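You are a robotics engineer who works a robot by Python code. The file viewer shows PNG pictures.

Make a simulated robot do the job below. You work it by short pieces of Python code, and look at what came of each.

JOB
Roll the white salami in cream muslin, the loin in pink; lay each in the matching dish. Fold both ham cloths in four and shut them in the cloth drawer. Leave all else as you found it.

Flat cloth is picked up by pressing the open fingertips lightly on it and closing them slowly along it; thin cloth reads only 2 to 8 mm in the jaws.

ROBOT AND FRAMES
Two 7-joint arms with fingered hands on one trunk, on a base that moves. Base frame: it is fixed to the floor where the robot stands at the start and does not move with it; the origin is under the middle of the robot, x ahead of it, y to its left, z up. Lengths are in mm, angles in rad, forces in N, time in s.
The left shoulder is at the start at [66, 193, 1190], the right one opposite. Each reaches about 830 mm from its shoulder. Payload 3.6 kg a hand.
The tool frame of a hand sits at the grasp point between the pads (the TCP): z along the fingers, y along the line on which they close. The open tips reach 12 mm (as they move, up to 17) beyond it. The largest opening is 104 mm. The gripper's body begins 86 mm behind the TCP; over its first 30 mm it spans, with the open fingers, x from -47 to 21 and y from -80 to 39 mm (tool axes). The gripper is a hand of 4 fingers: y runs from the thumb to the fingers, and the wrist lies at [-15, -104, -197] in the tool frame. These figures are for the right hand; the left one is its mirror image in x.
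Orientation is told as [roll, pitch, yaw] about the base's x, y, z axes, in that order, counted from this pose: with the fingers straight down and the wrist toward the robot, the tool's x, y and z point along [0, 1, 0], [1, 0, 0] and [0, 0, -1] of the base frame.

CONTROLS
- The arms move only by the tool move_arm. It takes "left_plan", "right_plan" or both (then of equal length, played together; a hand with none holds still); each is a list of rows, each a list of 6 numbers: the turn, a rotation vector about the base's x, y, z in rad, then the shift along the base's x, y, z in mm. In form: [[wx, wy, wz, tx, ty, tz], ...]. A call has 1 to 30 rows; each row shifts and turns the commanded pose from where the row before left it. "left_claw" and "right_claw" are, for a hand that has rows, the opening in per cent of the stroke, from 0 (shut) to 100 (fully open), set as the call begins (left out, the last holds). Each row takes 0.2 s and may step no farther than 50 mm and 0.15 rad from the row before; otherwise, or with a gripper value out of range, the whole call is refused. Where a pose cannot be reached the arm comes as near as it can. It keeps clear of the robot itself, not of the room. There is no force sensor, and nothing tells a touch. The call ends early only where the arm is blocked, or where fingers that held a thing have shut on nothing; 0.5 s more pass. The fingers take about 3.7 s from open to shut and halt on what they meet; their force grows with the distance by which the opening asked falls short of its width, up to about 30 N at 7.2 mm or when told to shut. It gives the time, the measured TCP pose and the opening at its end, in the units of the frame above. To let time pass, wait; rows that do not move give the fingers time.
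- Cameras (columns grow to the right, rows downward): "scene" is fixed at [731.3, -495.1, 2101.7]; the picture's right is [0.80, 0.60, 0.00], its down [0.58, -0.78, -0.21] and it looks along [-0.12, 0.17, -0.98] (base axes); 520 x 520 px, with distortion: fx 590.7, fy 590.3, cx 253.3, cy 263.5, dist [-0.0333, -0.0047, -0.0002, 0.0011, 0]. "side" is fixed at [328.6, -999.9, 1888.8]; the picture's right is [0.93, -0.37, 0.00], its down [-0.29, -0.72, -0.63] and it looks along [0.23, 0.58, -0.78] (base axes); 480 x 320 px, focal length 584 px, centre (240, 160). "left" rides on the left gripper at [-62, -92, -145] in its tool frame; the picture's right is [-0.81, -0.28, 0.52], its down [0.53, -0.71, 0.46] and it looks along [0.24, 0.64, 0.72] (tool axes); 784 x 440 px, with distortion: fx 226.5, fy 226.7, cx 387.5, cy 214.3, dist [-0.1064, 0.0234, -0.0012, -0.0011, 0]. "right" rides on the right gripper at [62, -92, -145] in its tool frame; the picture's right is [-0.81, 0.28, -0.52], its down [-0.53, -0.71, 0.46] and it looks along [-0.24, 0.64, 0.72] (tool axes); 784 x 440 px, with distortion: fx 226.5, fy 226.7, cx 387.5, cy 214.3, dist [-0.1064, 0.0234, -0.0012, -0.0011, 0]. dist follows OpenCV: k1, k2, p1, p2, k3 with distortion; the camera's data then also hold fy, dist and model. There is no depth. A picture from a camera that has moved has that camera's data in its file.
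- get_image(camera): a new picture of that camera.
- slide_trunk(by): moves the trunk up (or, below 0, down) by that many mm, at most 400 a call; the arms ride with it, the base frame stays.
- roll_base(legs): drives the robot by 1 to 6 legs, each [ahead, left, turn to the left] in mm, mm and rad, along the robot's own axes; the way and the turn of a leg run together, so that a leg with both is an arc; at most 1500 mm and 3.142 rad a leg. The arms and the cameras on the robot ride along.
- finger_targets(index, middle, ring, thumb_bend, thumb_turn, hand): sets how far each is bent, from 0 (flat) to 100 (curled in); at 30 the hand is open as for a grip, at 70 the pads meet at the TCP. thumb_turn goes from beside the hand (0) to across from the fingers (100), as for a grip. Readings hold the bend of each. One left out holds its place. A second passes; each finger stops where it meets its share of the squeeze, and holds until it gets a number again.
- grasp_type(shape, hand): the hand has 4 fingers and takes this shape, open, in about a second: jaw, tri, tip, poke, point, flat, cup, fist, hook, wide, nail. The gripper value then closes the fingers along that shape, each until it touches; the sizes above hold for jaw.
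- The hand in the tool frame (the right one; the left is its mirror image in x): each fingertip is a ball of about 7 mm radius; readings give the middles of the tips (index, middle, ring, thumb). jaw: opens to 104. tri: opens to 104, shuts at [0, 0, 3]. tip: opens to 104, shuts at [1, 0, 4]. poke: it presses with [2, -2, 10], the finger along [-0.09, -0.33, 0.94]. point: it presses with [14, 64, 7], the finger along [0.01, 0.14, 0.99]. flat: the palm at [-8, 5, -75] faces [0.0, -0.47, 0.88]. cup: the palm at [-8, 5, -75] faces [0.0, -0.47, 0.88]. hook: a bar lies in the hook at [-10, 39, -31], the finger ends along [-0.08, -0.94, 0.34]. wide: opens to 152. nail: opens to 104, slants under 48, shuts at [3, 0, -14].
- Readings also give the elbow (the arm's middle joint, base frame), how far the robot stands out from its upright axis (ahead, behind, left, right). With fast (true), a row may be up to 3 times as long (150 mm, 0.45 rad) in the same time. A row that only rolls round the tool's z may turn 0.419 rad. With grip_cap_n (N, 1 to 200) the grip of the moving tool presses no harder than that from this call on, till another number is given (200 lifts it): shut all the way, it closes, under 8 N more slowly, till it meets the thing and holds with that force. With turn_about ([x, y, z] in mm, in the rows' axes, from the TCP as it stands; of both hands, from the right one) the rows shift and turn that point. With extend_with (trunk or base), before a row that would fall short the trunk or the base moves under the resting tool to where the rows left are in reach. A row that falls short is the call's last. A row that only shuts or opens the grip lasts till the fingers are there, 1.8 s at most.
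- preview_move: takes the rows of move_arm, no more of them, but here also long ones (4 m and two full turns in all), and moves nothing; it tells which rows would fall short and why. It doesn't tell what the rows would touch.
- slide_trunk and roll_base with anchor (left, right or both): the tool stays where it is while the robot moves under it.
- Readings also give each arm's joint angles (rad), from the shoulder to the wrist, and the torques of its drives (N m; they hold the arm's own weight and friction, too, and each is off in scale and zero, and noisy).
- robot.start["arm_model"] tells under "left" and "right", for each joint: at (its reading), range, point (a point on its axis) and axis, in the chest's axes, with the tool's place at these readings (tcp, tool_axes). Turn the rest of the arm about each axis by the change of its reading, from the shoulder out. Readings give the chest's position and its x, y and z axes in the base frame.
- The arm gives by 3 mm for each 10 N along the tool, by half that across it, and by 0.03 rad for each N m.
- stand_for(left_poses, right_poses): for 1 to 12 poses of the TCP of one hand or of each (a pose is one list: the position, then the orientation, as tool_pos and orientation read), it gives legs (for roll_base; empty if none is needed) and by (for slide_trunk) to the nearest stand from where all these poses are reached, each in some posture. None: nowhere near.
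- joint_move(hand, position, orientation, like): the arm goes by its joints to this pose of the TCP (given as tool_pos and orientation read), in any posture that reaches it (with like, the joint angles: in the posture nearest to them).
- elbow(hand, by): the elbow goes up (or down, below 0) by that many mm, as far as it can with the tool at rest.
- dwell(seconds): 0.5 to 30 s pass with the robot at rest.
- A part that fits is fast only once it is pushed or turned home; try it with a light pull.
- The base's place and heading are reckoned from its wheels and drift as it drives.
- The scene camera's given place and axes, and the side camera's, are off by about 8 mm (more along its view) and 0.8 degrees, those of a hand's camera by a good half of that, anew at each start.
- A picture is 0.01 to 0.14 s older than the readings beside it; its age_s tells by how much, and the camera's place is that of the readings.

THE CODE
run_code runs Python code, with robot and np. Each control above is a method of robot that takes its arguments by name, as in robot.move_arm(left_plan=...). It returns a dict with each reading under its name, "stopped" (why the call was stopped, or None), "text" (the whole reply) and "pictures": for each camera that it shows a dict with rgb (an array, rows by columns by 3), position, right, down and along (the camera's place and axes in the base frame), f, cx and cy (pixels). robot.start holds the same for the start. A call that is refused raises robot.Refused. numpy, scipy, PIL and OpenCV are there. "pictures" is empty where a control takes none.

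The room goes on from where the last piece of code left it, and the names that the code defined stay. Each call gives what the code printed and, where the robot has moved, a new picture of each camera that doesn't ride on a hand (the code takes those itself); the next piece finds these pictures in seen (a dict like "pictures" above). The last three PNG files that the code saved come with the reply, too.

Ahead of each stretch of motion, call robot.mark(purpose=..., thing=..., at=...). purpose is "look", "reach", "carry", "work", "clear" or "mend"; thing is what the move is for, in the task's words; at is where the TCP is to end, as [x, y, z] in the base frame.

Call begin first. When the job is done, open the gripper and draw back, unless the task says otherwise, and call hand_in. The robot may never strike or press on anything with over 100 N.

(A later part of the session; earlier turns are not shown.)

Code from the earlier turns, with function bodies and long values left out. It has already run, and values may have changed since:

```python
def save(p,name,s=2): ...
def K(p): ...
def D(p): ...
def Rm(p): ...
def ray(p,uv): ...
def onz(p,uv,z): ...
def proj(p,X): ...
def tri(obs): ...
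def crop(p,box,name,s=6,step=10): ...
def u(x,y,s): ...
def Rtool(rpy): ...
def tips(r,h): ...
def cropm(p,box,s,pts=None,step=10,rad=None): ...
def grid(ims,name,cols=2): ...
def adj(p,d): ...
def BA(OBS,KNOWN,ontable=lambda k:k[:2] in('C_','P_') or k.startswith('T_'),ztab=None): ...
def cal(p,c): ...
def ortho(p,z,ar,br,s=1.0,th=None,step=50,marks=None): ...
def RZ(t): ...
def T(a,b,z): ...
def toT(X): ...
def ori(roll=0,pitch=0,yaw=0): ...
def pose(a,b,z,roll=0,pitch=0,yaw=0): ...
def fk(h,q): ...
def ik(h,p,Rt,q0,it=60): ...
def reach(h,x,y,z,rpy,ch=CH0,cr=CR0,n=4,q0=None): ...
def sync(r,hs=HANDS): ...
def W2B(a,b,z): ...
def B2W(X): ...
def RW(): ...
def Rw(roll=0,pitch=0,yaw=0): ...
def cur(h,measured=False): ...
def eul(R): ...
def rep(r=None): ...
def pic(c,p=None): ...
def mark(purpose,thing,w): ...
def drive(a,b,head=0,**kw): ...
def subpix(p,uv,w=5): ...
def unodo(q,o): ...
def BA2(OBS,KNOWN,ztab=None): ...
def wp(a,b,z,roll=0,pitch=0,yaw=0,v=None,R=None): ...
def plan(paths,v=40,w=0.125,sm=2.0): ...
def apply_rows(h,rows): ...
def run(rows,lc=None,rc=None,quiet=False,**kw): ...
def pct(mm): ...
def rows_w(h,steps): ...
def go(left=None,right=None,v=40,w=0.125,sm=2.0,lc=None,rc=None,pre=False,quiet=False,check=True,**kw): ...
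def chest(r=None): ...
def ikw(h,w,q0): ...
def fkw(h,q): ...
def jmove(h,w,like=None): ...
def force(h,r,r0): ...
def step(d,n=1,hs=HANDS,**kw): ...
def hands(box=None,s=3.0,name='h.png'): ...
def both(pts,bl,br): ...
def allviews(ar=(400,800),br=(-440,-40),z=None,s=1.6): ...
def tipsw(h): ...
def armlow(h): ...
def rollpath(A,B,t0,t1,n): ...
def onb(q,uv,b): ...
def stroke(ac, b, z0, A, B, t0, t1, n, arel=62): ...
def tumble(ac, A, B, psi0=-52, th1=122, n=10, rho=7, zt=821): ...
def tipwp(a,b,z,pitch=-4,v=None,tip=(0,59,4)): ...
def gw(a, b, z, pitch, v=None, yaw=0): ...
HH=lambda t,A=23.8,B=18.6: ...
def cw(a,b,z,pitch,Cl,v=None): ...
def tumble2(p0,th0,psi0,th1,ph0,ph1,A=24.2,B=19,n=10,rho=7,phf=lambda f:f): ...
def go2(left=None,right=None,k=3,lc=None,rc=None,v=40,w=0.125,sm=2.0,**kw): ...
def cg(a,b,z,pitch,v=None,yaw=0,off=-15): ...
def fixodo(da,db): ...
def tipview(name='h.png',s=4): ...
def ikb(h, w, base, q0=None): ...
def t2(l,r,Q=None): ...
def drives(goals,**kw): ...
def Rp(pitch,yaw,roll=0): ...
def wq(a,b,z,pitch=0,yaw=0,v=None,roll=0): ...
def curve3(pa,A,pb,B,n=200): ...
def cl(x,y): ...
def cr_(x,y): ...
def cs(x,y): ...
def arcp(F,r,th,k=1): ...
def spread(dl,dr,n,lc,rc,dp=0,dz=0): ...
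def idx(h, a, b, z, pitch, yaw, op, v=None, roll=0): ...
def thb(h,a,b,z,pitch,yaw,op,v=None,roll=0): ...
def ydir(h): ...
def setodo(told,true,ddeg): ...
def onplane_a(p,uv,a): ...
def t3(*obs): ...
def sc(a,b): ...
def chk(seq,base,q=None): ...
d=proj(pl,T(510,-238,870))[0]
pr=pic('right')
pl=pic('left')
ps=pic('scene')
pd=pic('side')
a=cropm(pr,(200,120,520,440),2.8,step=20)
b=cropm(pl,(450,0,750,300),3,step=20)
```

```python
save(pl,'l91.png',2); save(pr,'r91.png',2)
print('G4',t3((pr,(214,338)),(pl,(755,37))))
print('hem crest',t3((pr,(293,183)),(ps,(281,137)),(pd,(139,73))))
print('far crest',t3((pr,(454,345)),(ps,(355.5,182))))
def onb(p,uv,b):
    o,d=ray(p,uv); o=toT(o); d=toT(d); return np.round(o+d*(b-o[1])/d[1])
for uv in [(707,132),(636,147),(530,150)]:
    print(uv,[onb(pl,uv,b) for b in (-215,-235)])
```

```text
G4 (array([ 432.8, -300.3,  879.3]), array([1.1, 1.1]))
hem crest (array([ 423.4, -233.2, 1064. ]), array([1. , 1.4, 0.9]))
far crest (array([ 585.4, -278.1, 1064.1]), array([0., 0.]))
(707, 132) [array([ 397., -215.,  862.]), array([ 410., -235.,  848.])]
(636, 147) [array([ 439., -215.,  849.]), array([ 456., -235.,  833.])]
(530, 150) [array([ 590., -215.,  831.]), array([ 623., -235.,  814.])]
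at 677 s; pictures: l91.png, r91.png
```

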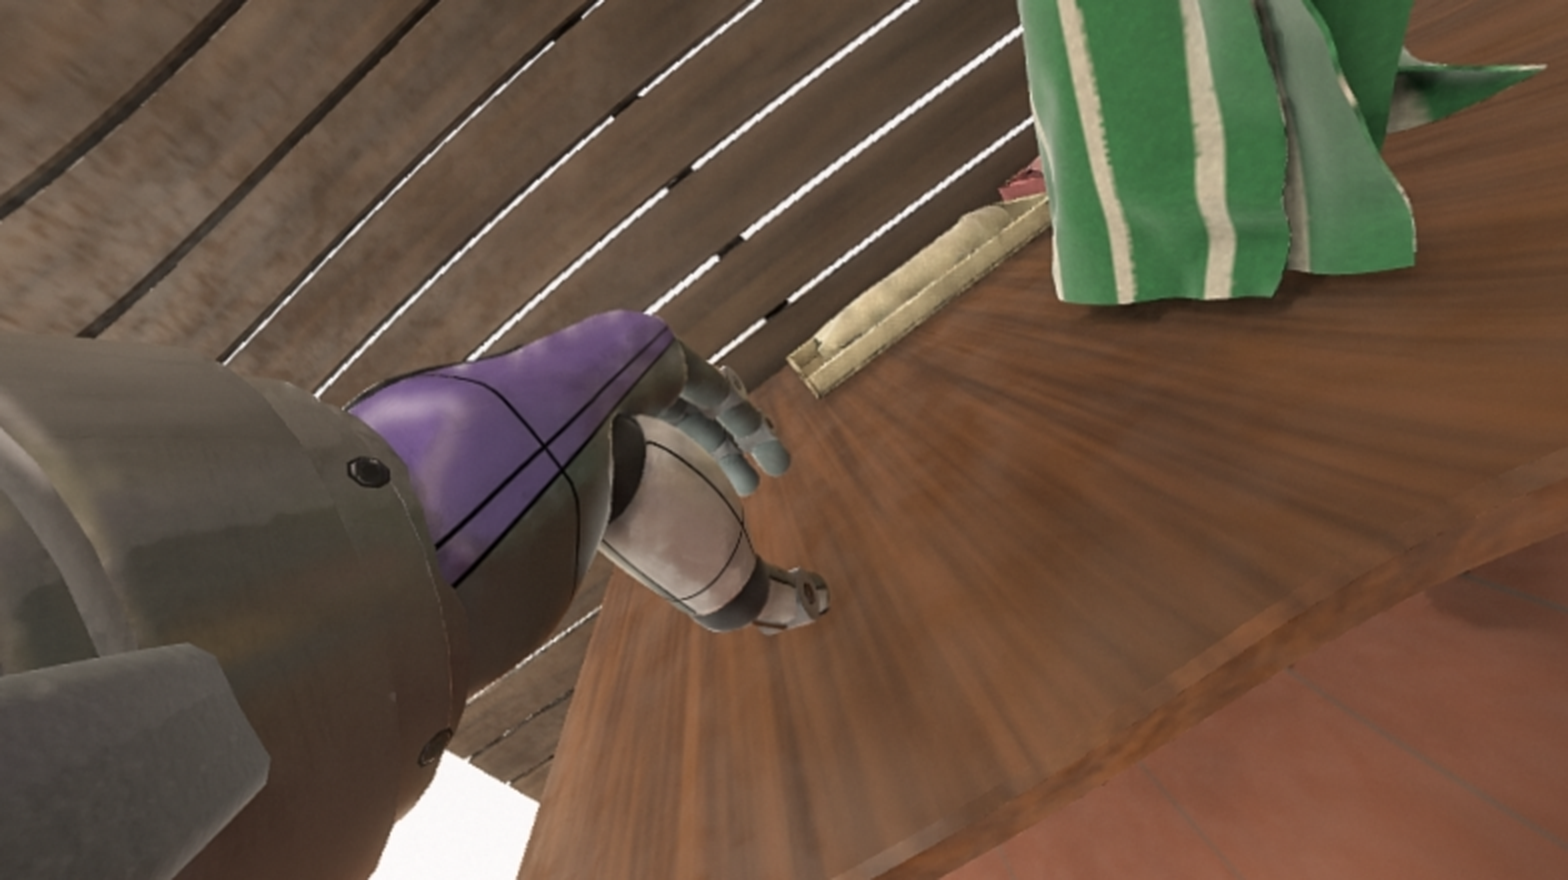

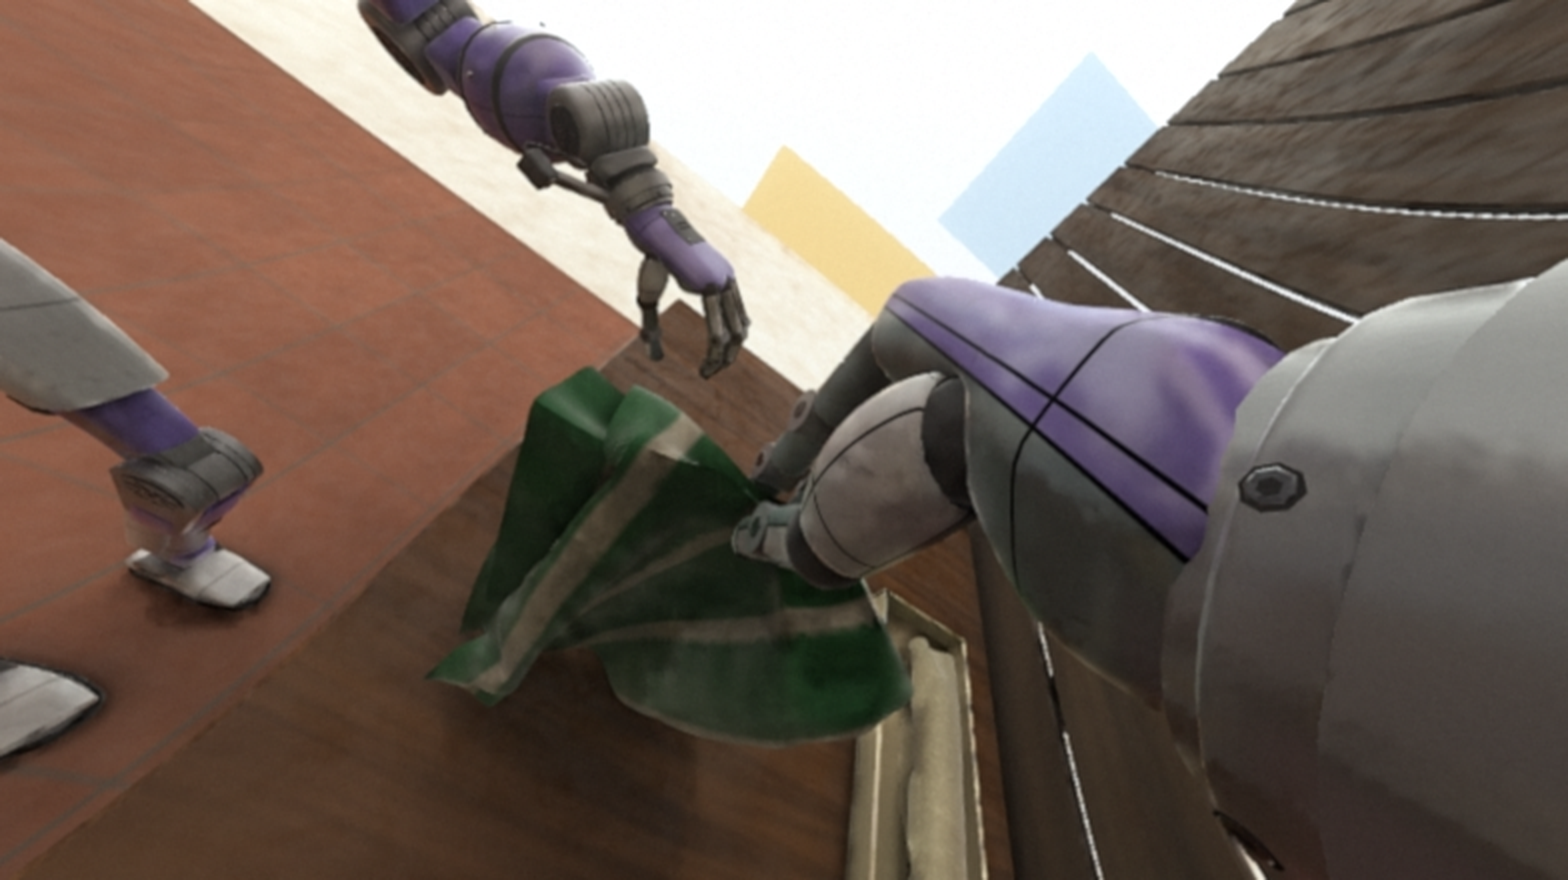

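```python
mark('carry','green ham cloth (to the cloth drawer)',(255,-897,742))
drives([(-150,-325,0),(-178,-590,0)])
pr=pic('right'); pl=pic('left'); ps=pic('scene'); pd=pic('side')
save(pl,'l92.png',2); save(pr,'r92.png',2)
grid([ortho(ps,700,(0,480),(-1150,-500),1.4,step=50),ortho(pl,700,(0,480),(-1150,-500),1.4,step=50)],'g92.png',2)
```

```text
left [ 324.2 -304.6  914.2] [  0.  -28.3  -7.4] err [0. 0. 0.] [0. 0. 0.] open 42.7 bend [53.0, 53.0, 53.0, 55.0, 100.0] elbow [-123. -171.  971.]
right [ 406.5 -571.1 1070.3] [  0.1 -12.1  94.5] err [0. 0. 0.] [0. 0. 0.] open 0.0 bend [69.0, 71.0, 72.0, 68.0, 100.0] elbow [ 189. -867. 1224.]
t 681.7 base [-175.9 -584.2] 0.5 chest [-129.7 -584.8 1201.9] tilt 24.2
at 683 s; pictures: scene, side, l92.png, r92.png, g92.png
```

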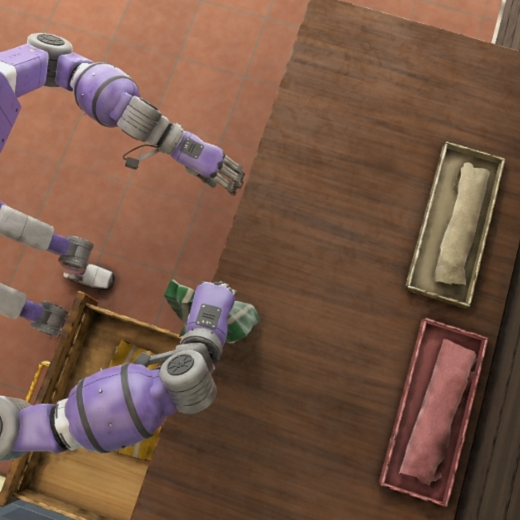

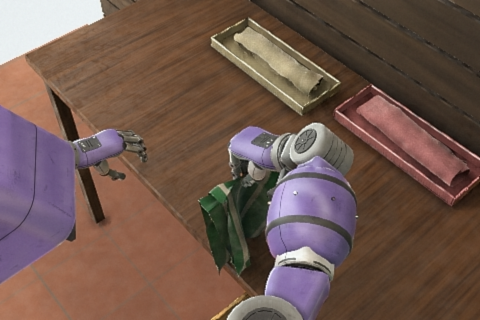

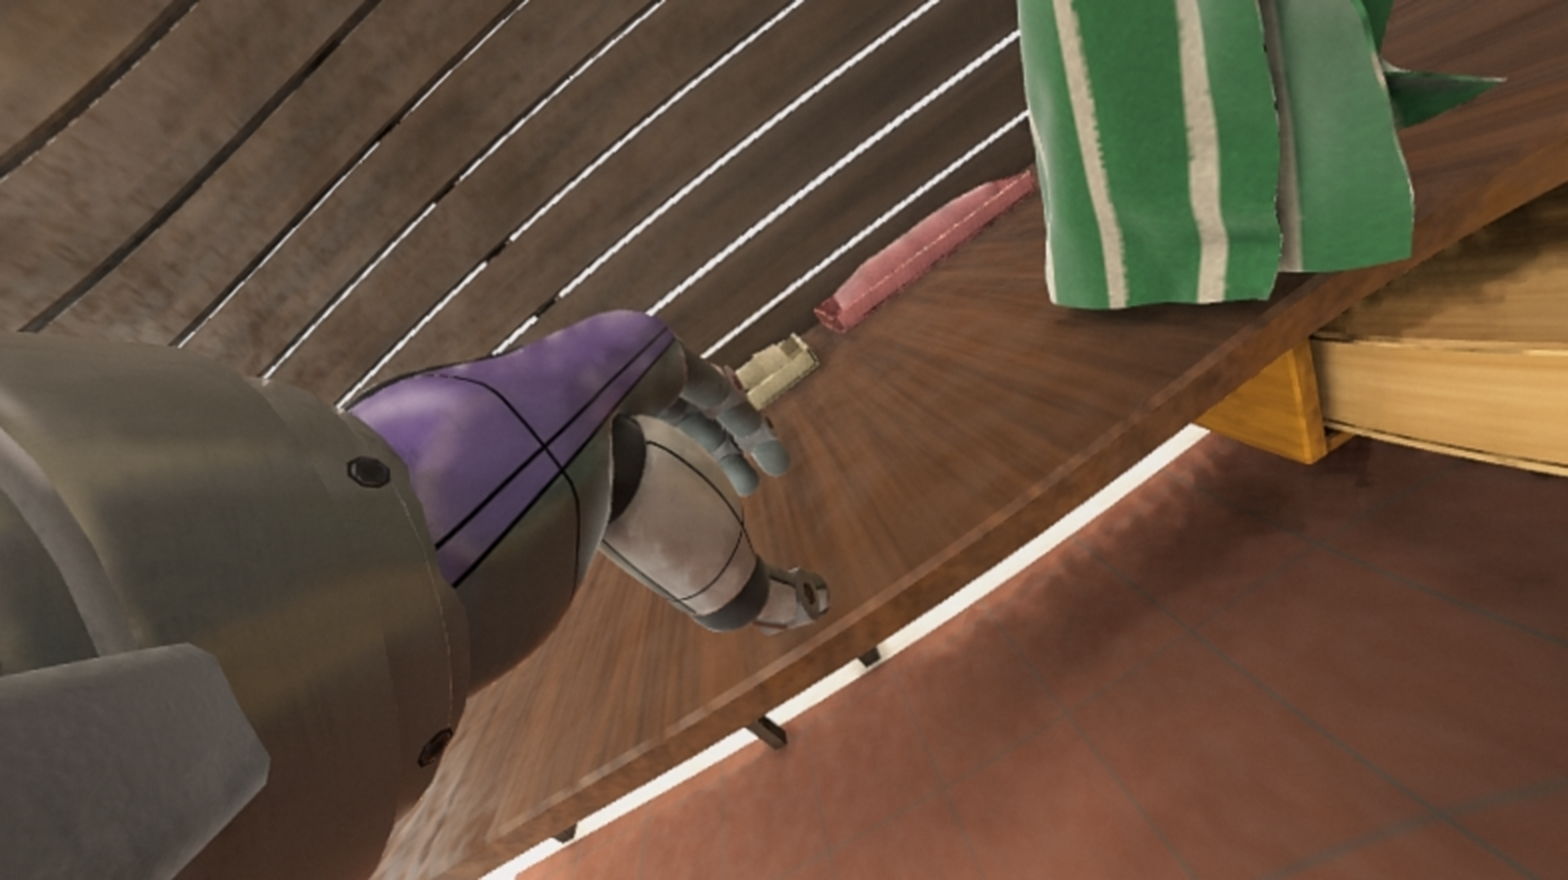

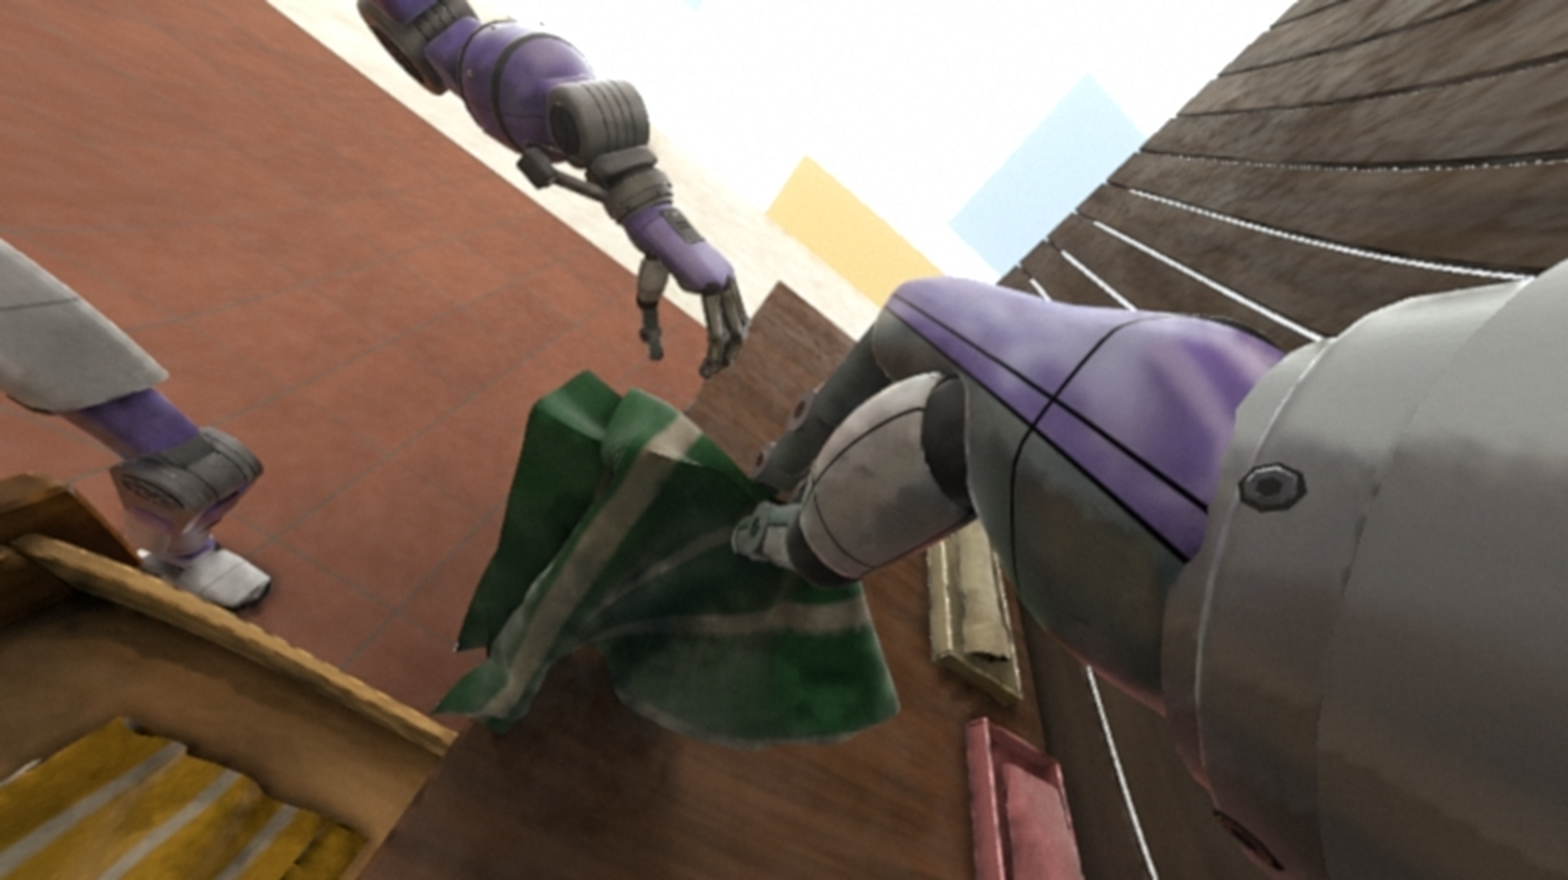

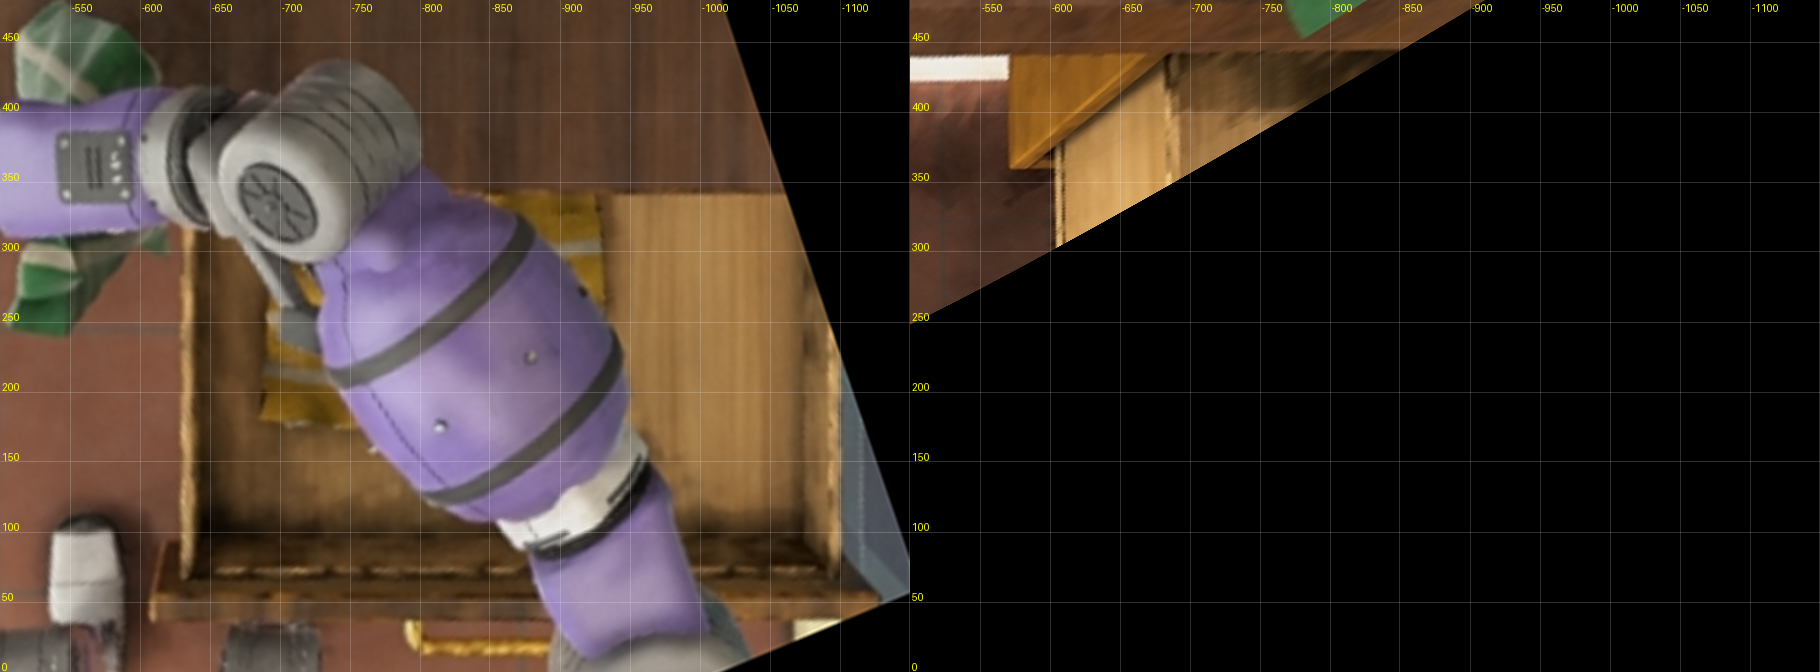

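```python
print('yellow corner',np.round(toT(onz(pr,(60,359),690))),np.round(toT(onz(ps,(122.5,339.5),690))))
print('wall top R',[np.round(toT(onz(pr,uv,750))) for uv in [(15,272),(120,318),(222,373)]])
print('wall top S',[np.round(toT(onz(ps,uv,750))) for uv in [(92,307),(140,322),(188,339)]])
print('table edge R',[np.round(toT(onz(pr,uv,820))) for uv in [(222,378),(174,438),(389,141),(345,207)]])
print('pink corner R',np.round(toT(onz(pr,(485,360),850))),np.round(toT(onz(ps,(425,319),850))))
print('yellow far',t3((pr,(181,420)),(ps,(179,364))) )
Rr=[wp(300,-565,1070,0,-14,95), wp(256,-560,1030,0,-16,96), wp(254,-565,925,0,-18,97), wp(254,-700,912,0,-22,97), wp(254,-800,832,0,-28,97), wp(254,-850,787,0,-30,97), wp(254,-897,745,0,-32,97)]
go(right=Rr,pre=True)
```

```text
yellow corner [ 184. -678.  690.] [ 181. -685.  690.]
wall top R [array([  92., -630.,  750.]), array([ 207., -632.,  750.]), array([ 357., -633.,  750.])]
wall top S [array([ 101., -637.,  750.]), array([ 220., -635.,  750.]), array([ 340., -638.,  750.])]
table edge R [array([ 361., -646.,  820.]), array([ 357., -700.,  820.]), array([354., 261., 820.]), array([ 366., -260.,  820.])]
pink corner R [ 798. -445.  850.] [ 825. -444.  850.]
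yellow far (array([ 351.8, -693.7,  835.3]), array([4.9, 4.9]))
19 rows: right hand would fall short: row 19 (row 19: the arm is stretched; short by 7.0 mm and 0.0 rad; the last pose is in reach with the trunk moved by -100.0 mm; with extend_with the robot looks for a place from which the rows are in reach)
at 684 s; pictures: scene, side
```

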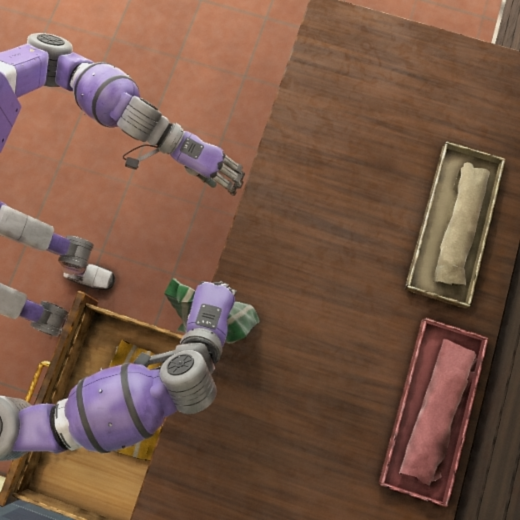

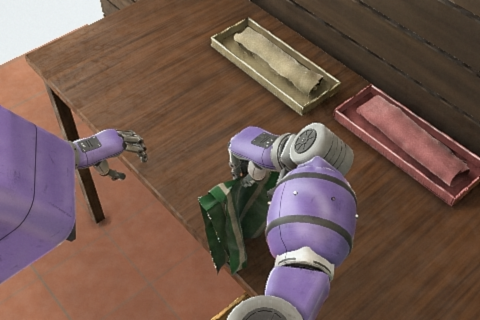

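```python
def path(a1,p1,yaw,b1=-897,z1=742):
    return [wp(300,-565,1070,0,-14,95), wp(258,-560,1030,0,-16,96), wp(258,-565,925,0,-18,yaw), wp(255,-700,912,0,-20,yaw), wp((255+a1)/2,-800,832,0,(p1-20)/2,yaw), wp(a1,b1,z1,0,p1,yaw)]
for args in [(240,-25,98),(240,-22,98,-905,730),(238,-28,98,-897,735)]:
    print(args); go(right=path(*args),pre=True)
```

```text
(240, -25, 98)
19 rows: every row is in reach
(240, -22, 98, -905, 730)
20 rows: every row is in reach
(238, -28, 98, -897, 735)
19 rows: every row is in reach
at 684 s; pictures: scene, side
```

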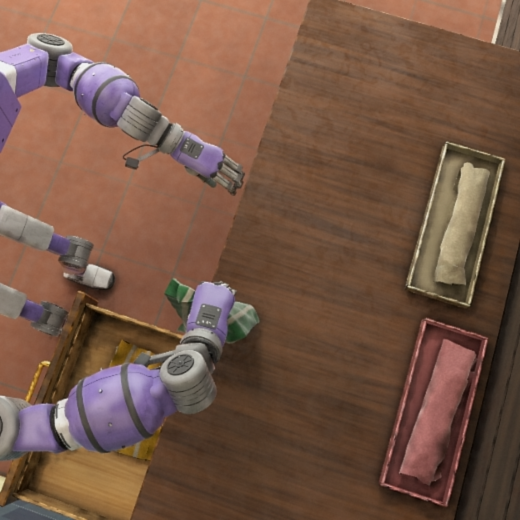

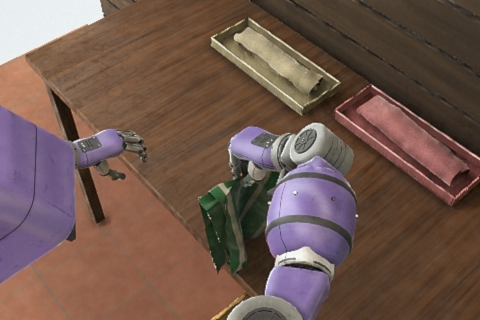

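```python
go(right=[wp(290,-555,1072,0,-14,96,v=30), wp(258,-547,1040,0,-16,97,v=30), wp(258,-550,945,0,-18,98,v=30), wp(258,-590,915,0,-19,98,v=22), wp(255,-690,908,0,-20,98,v=20)])
pr=pic('right'); pl=pic('left'); ps=pic('scene')
save(pl,'l93.png',2); save(pr,'r93.png',2)
```

```text
left [ 324.2 -304.4  914. ] [  0.  -28.3  -7.4] err [-0.   0.2 -0.2] [0. 0. 0.] open 42.7 bend [53.0, 53.0, 53.0, 55.0, 100.0] elbow [-123. -171.  971.]
right [ 254.5 -689.8  908.1] [  0.1 -20.1  98. ] err [-0.5  0.2  0.1] [0.1 0.1 0.1] open 0.0 bend [68.0, 71.0, 72.0, 68.0, 100.0] elbow [   74. -1025.  1135.]
t 688.3 base [-175.9 -584.3] 0.5 chest [-129.6 -584.6 1201.4] tilt 24.2
at 689 s; pictures: scene, side, l93.png, r93.png
```

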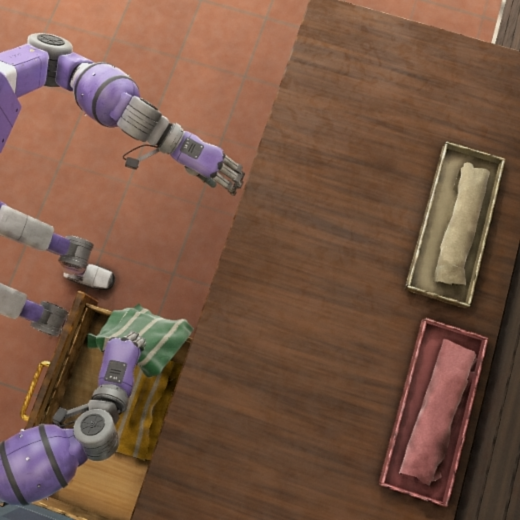

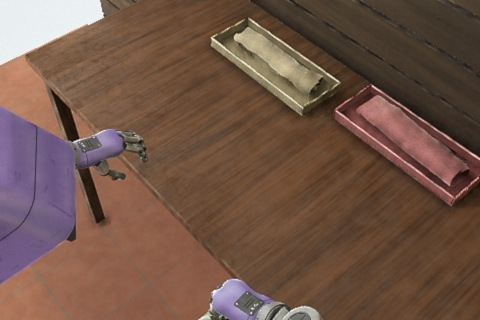

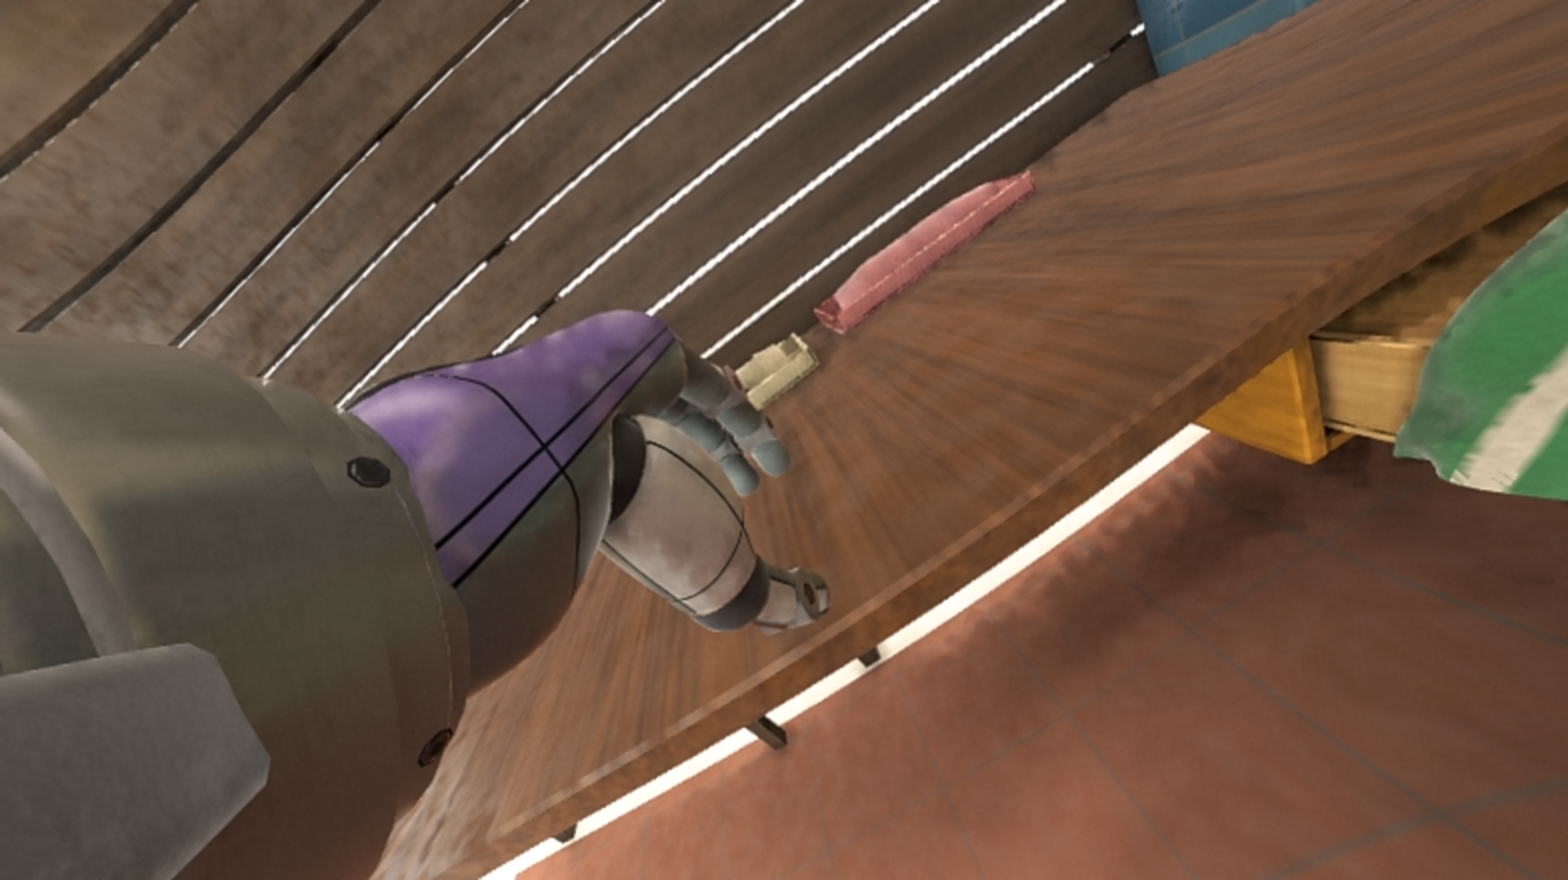

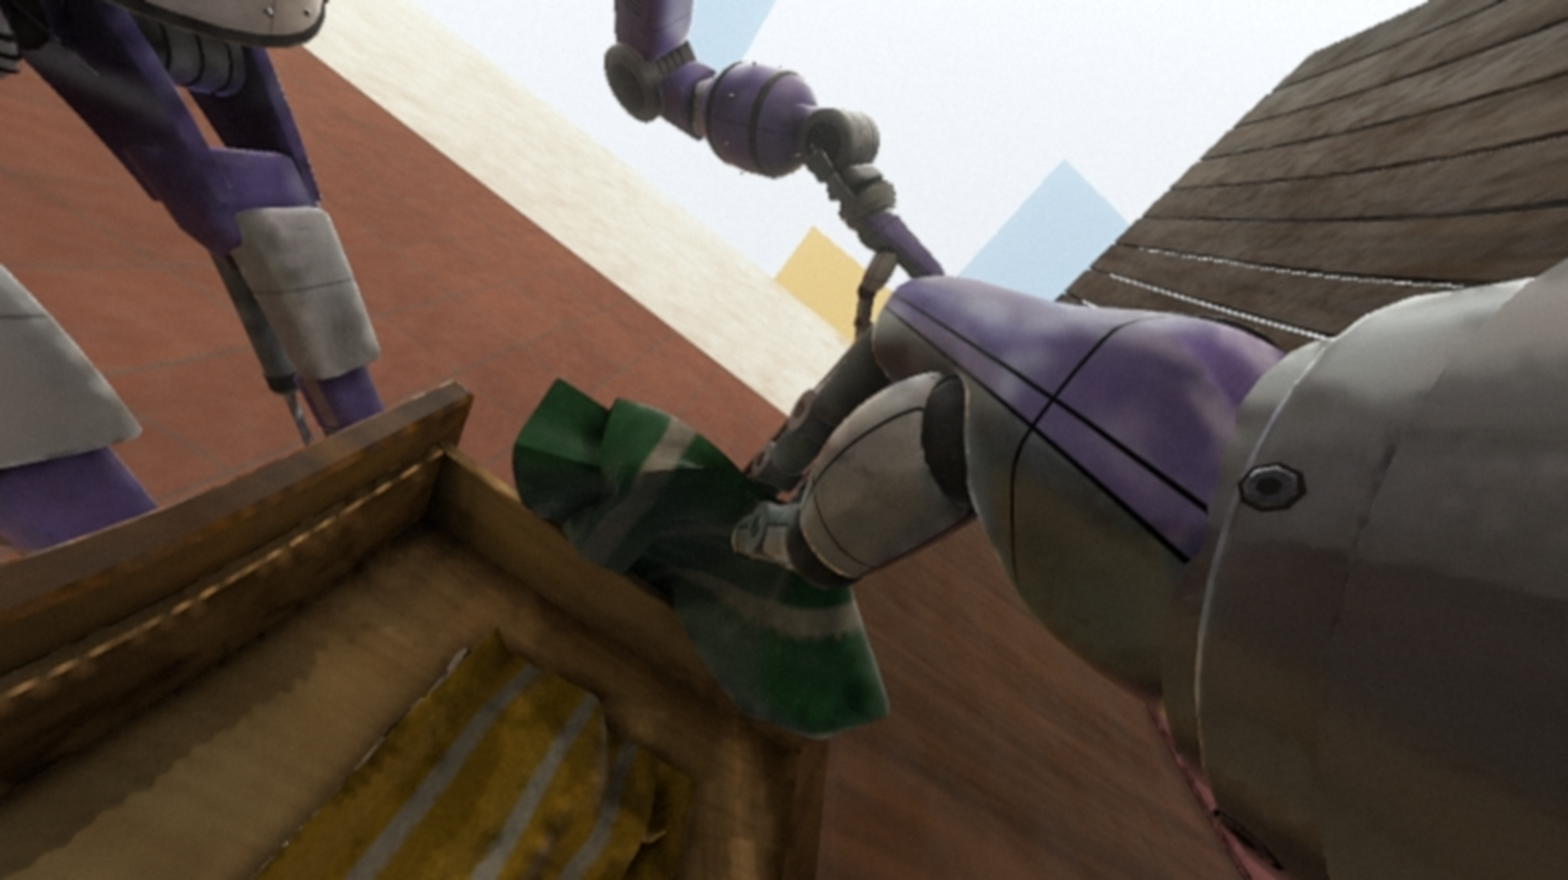

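```python
go(right=[wp(252,-755,850,0,-22,98,v=20), wp(248,-830,790,0,-25,98,v=16)])
pr=pic('right'); pl=pic('left'); ps=pic('scene')
save(pr,'r94.png',2)
grid([ortho(ps,710,(60,400),(-1000,-560),2,step=50),cropm(pl,(620,80,784,280),3.4,step=20)],'g94.png',2)
```

```text
left [ 324.2 -304.5  914. ] [  0.  -28.2  -7.4] err [-0.1  0.1 -0.2] [ 0.   0.1 -0. ] open 42.7 bend [53.0, 53.0, 53.0, 55.0, 100.0] elbow [-123. -171.  971.]
right [ 248.  -829.9  790.3] [  0.2 -24.8  97.8] err [0.  0.1 0.3] [-0.2  0.1 -0.1] open 0.0 bend [68.0, 71.0, 72.0, 68.0, 100.0] elbow [   42. -1026.  1077.]
t 691.7 base [-175.9 -584.3] 0.5 chest [-129.7 -584.6 1201.9] tilt 24.2
at 692 s; pictures: scene, side, r94.png, g94.png
```

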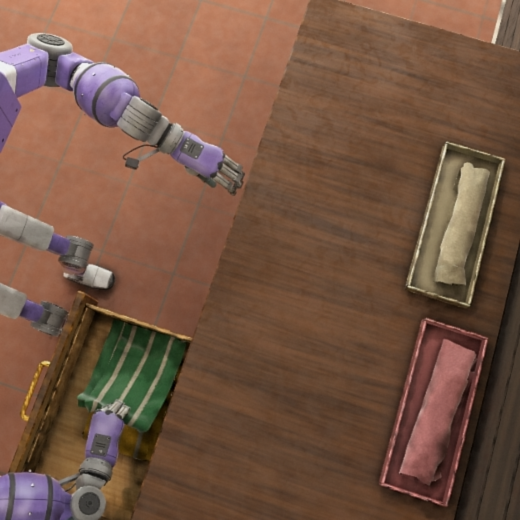

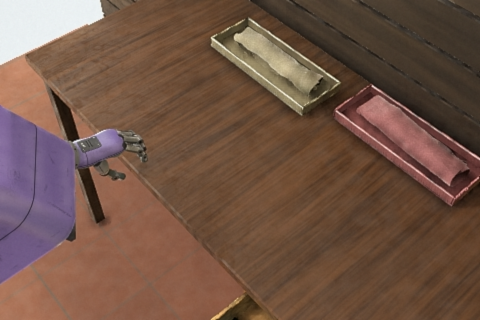

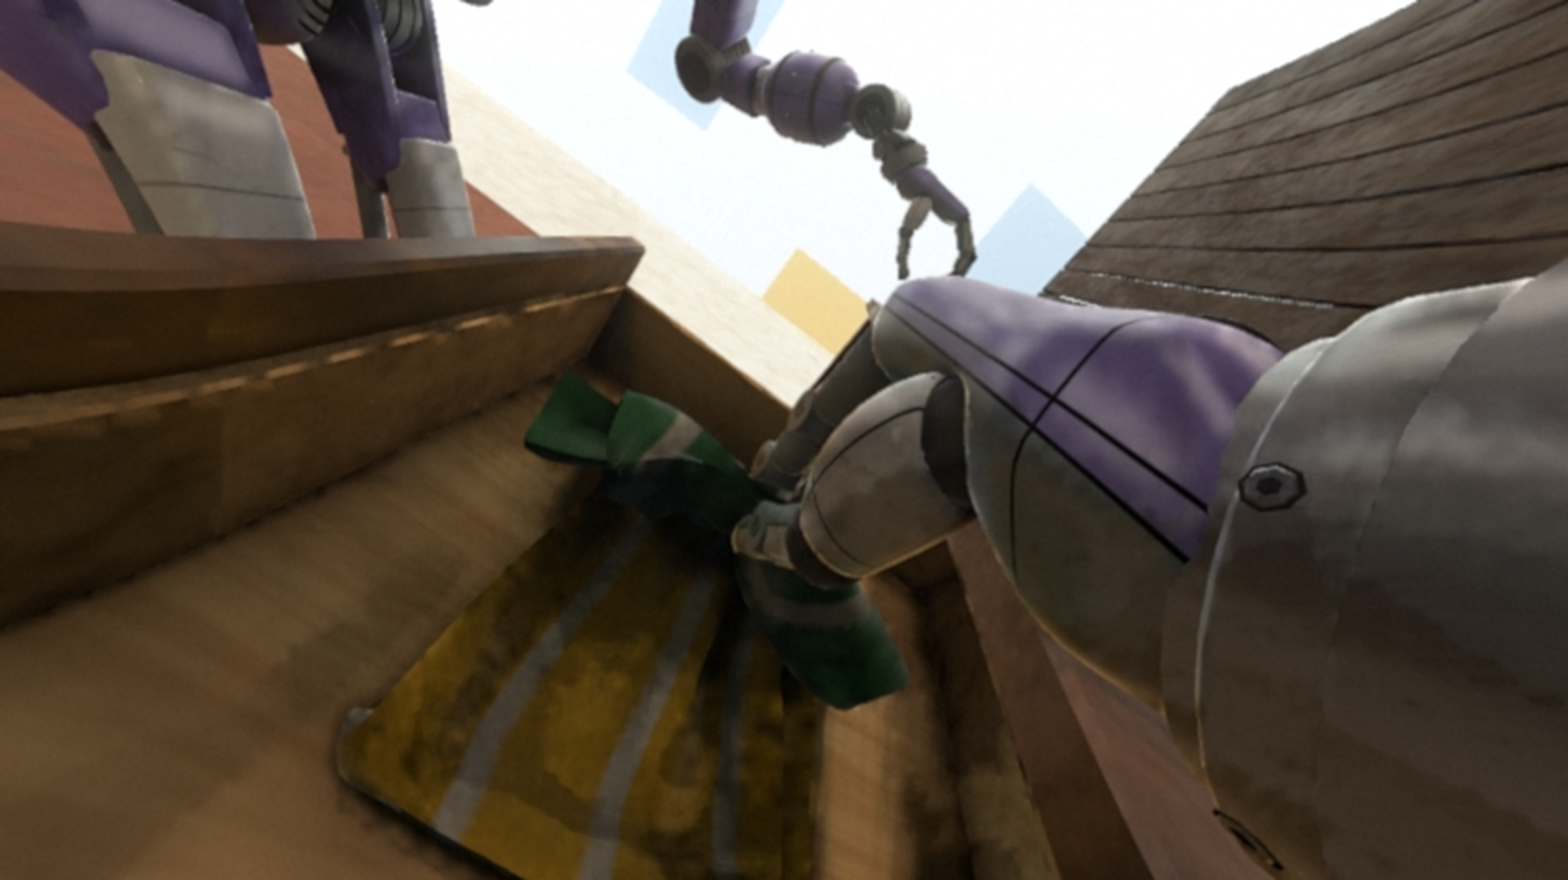

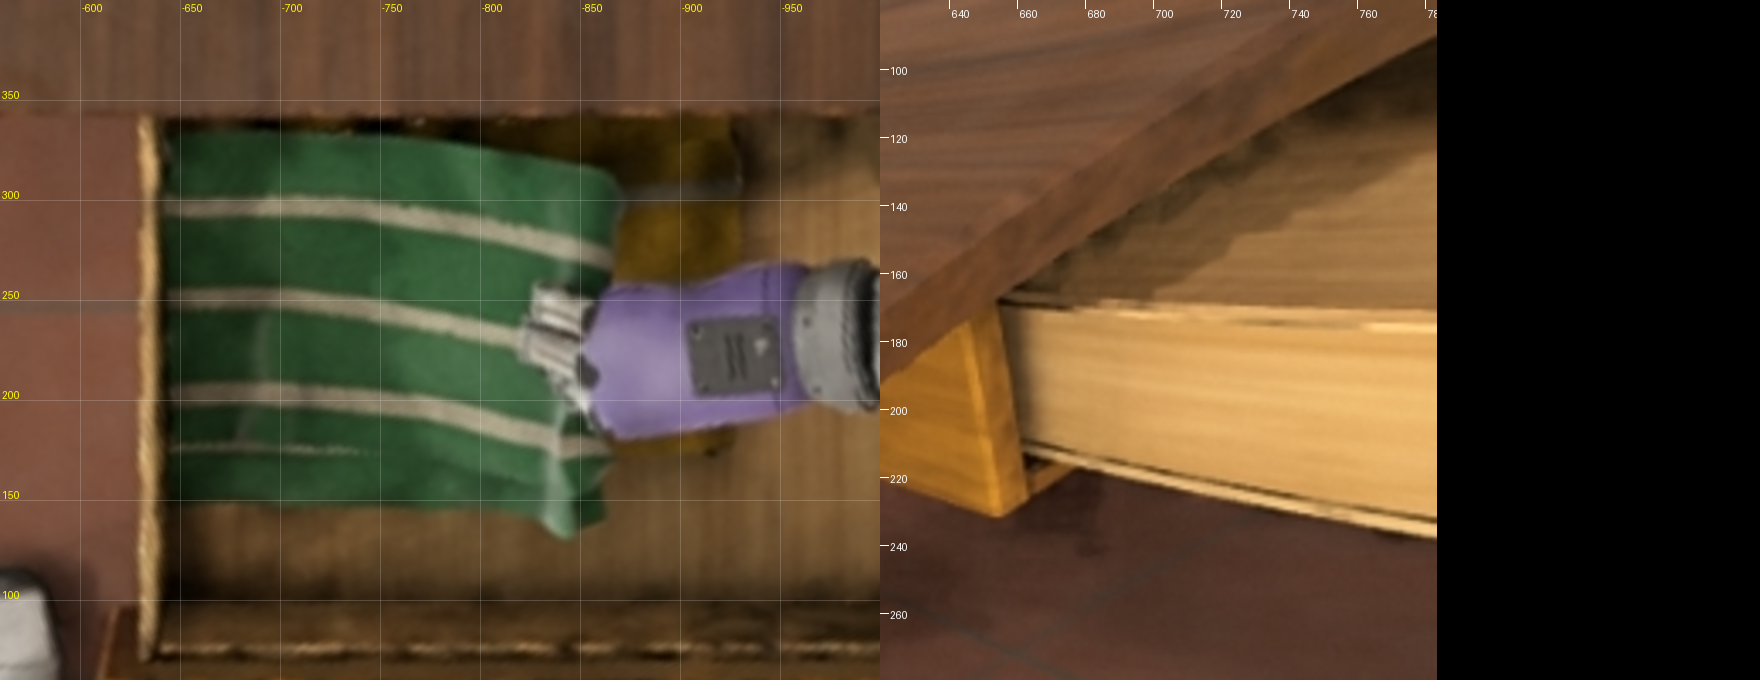

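```python
P=[wp(249,-872,765,0,-25,97,v=14), wp(249,-898,735,0,-24,96,v=12)]
if go(right=P,pre=True):
    go(right=P)
    pr=pic('right'); ps=pic('scene')
    grid([ortho(ps,710,(60,400),(-1000,-560),2,step=50),cropm(pr,(230,150,500,400),3,step=20)],'g95.png',2)
```

```text
9 rows: every row is in reach
left [ 324.2 -304.5  914.1] [  0.  -28.3  -7.4] err [-0.1  0.1 -0.1] [0. 0. 0.] open 42.7 bend [53.0, 53.0, 53.0, 55.0, 100.0] elbow [-123. -171.  971.]
right [ 248.4 -897.8  734.9] [ -0.2 -23.8  96.4] err [-0.6  0.2 -0.1] [-0.2 -0.2  0.4] open 0.0 bend [68.0, 71.0, 72.0, 68.0, 100.0] elbow [  58. -993. 1038.]
t 694.2 base [-175.9 -584.3] 0.5 chest [-129.5 -584.6 1201.1] tilt 24.2
at 694 s; pictures: scene, side, g95.png
```

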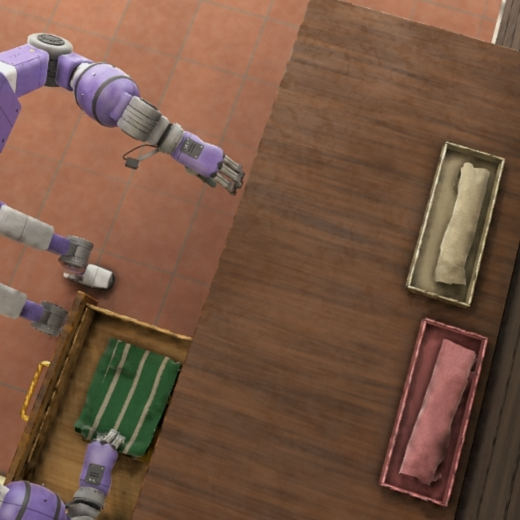

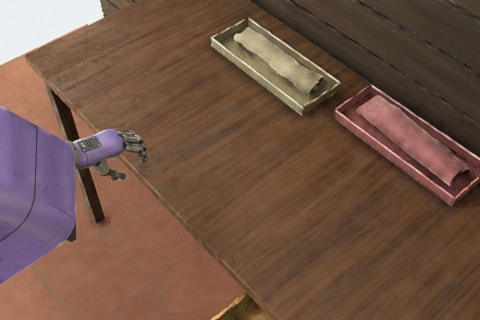

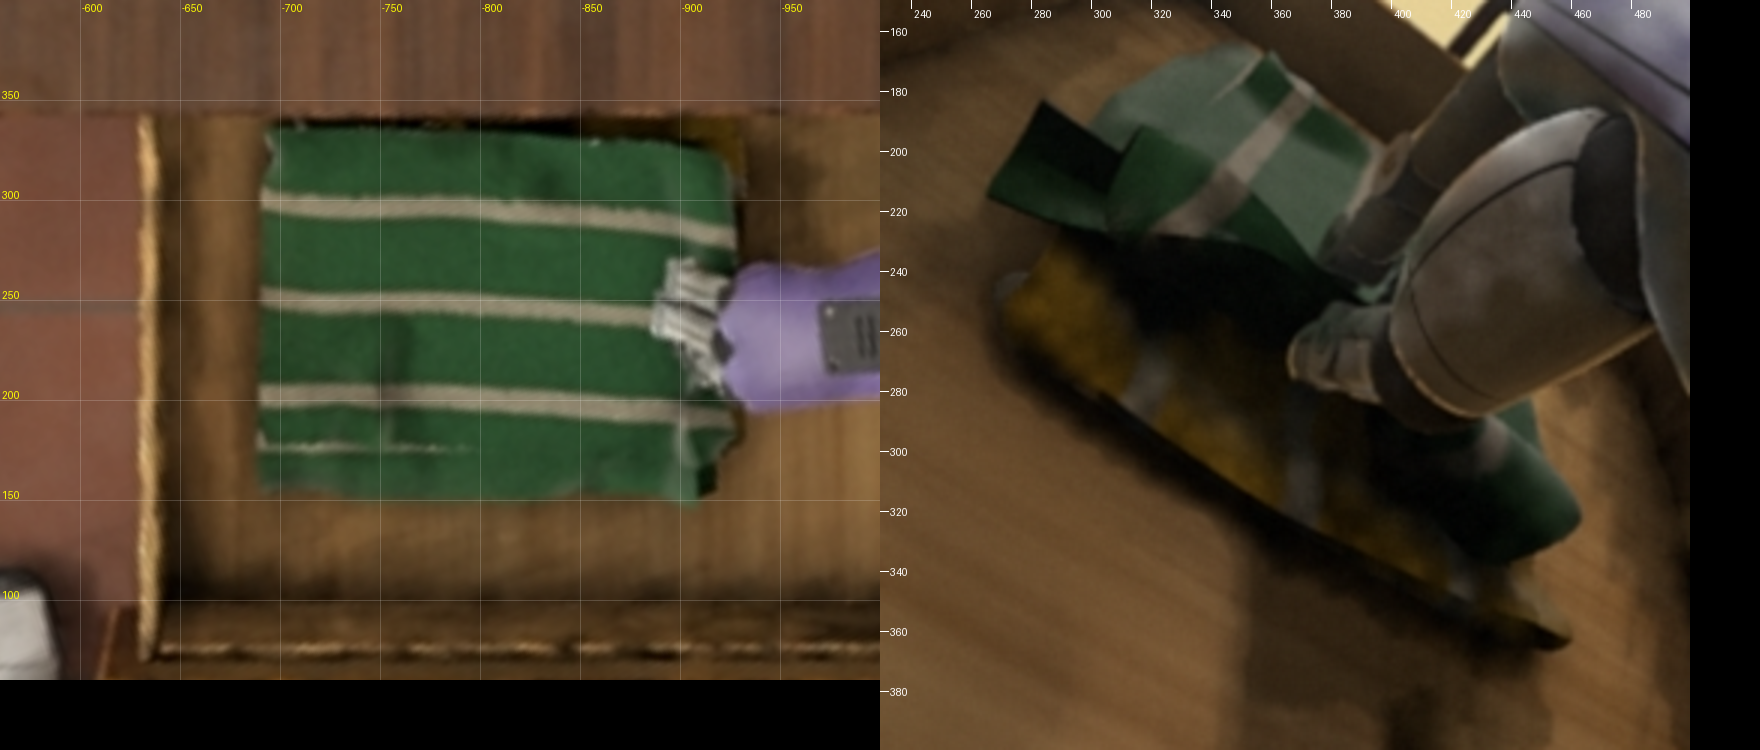

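```python
mark('clear','green ham cloth',(235,-925,815))
run({'right':rows_w('right',[[0,-1.0,0.6]]*7)},rc=42,quiet=True)
go(right=[wp(246,-915,770,0,-22,94,v=14), wp(235,-925,815,0,-18,85,v=22)])
pr=pic('right'); ps=pic('scene')
grid([ortho(ps,710,(60,400),(-1000,-560),2,step=50),cropm(pr,(200,150,500,440),3,step=20)],'g96.png',2)
```

```text
left [ 324.2 -304.4  913.9] [  0.  -28.2  -7.4] err [-0.   0.2 -0.3] [ 0.   0.1 -0. ] open 42.7 bend [53.0, 53.0, 53.0, 55.0, 100.0] elbow [-123. -171.  971.]
right [ 234.8 -924.5  815.7] [ -0.1 -17.9  85.1] err [-0.2  0.5  0.7] [-0.1 -0.1  0.1] open 43.5 bend [53.0, 53.0, 53.0, 53.0, 100.0] elbow [  -17. -1066.  1111.]
t 697.9 base [-175.9 -584.3] 0.5 chest [-129.4 -584.7 1201. ] tilt 24.2
at 698 s; pictures: scene, side, g96.png
```

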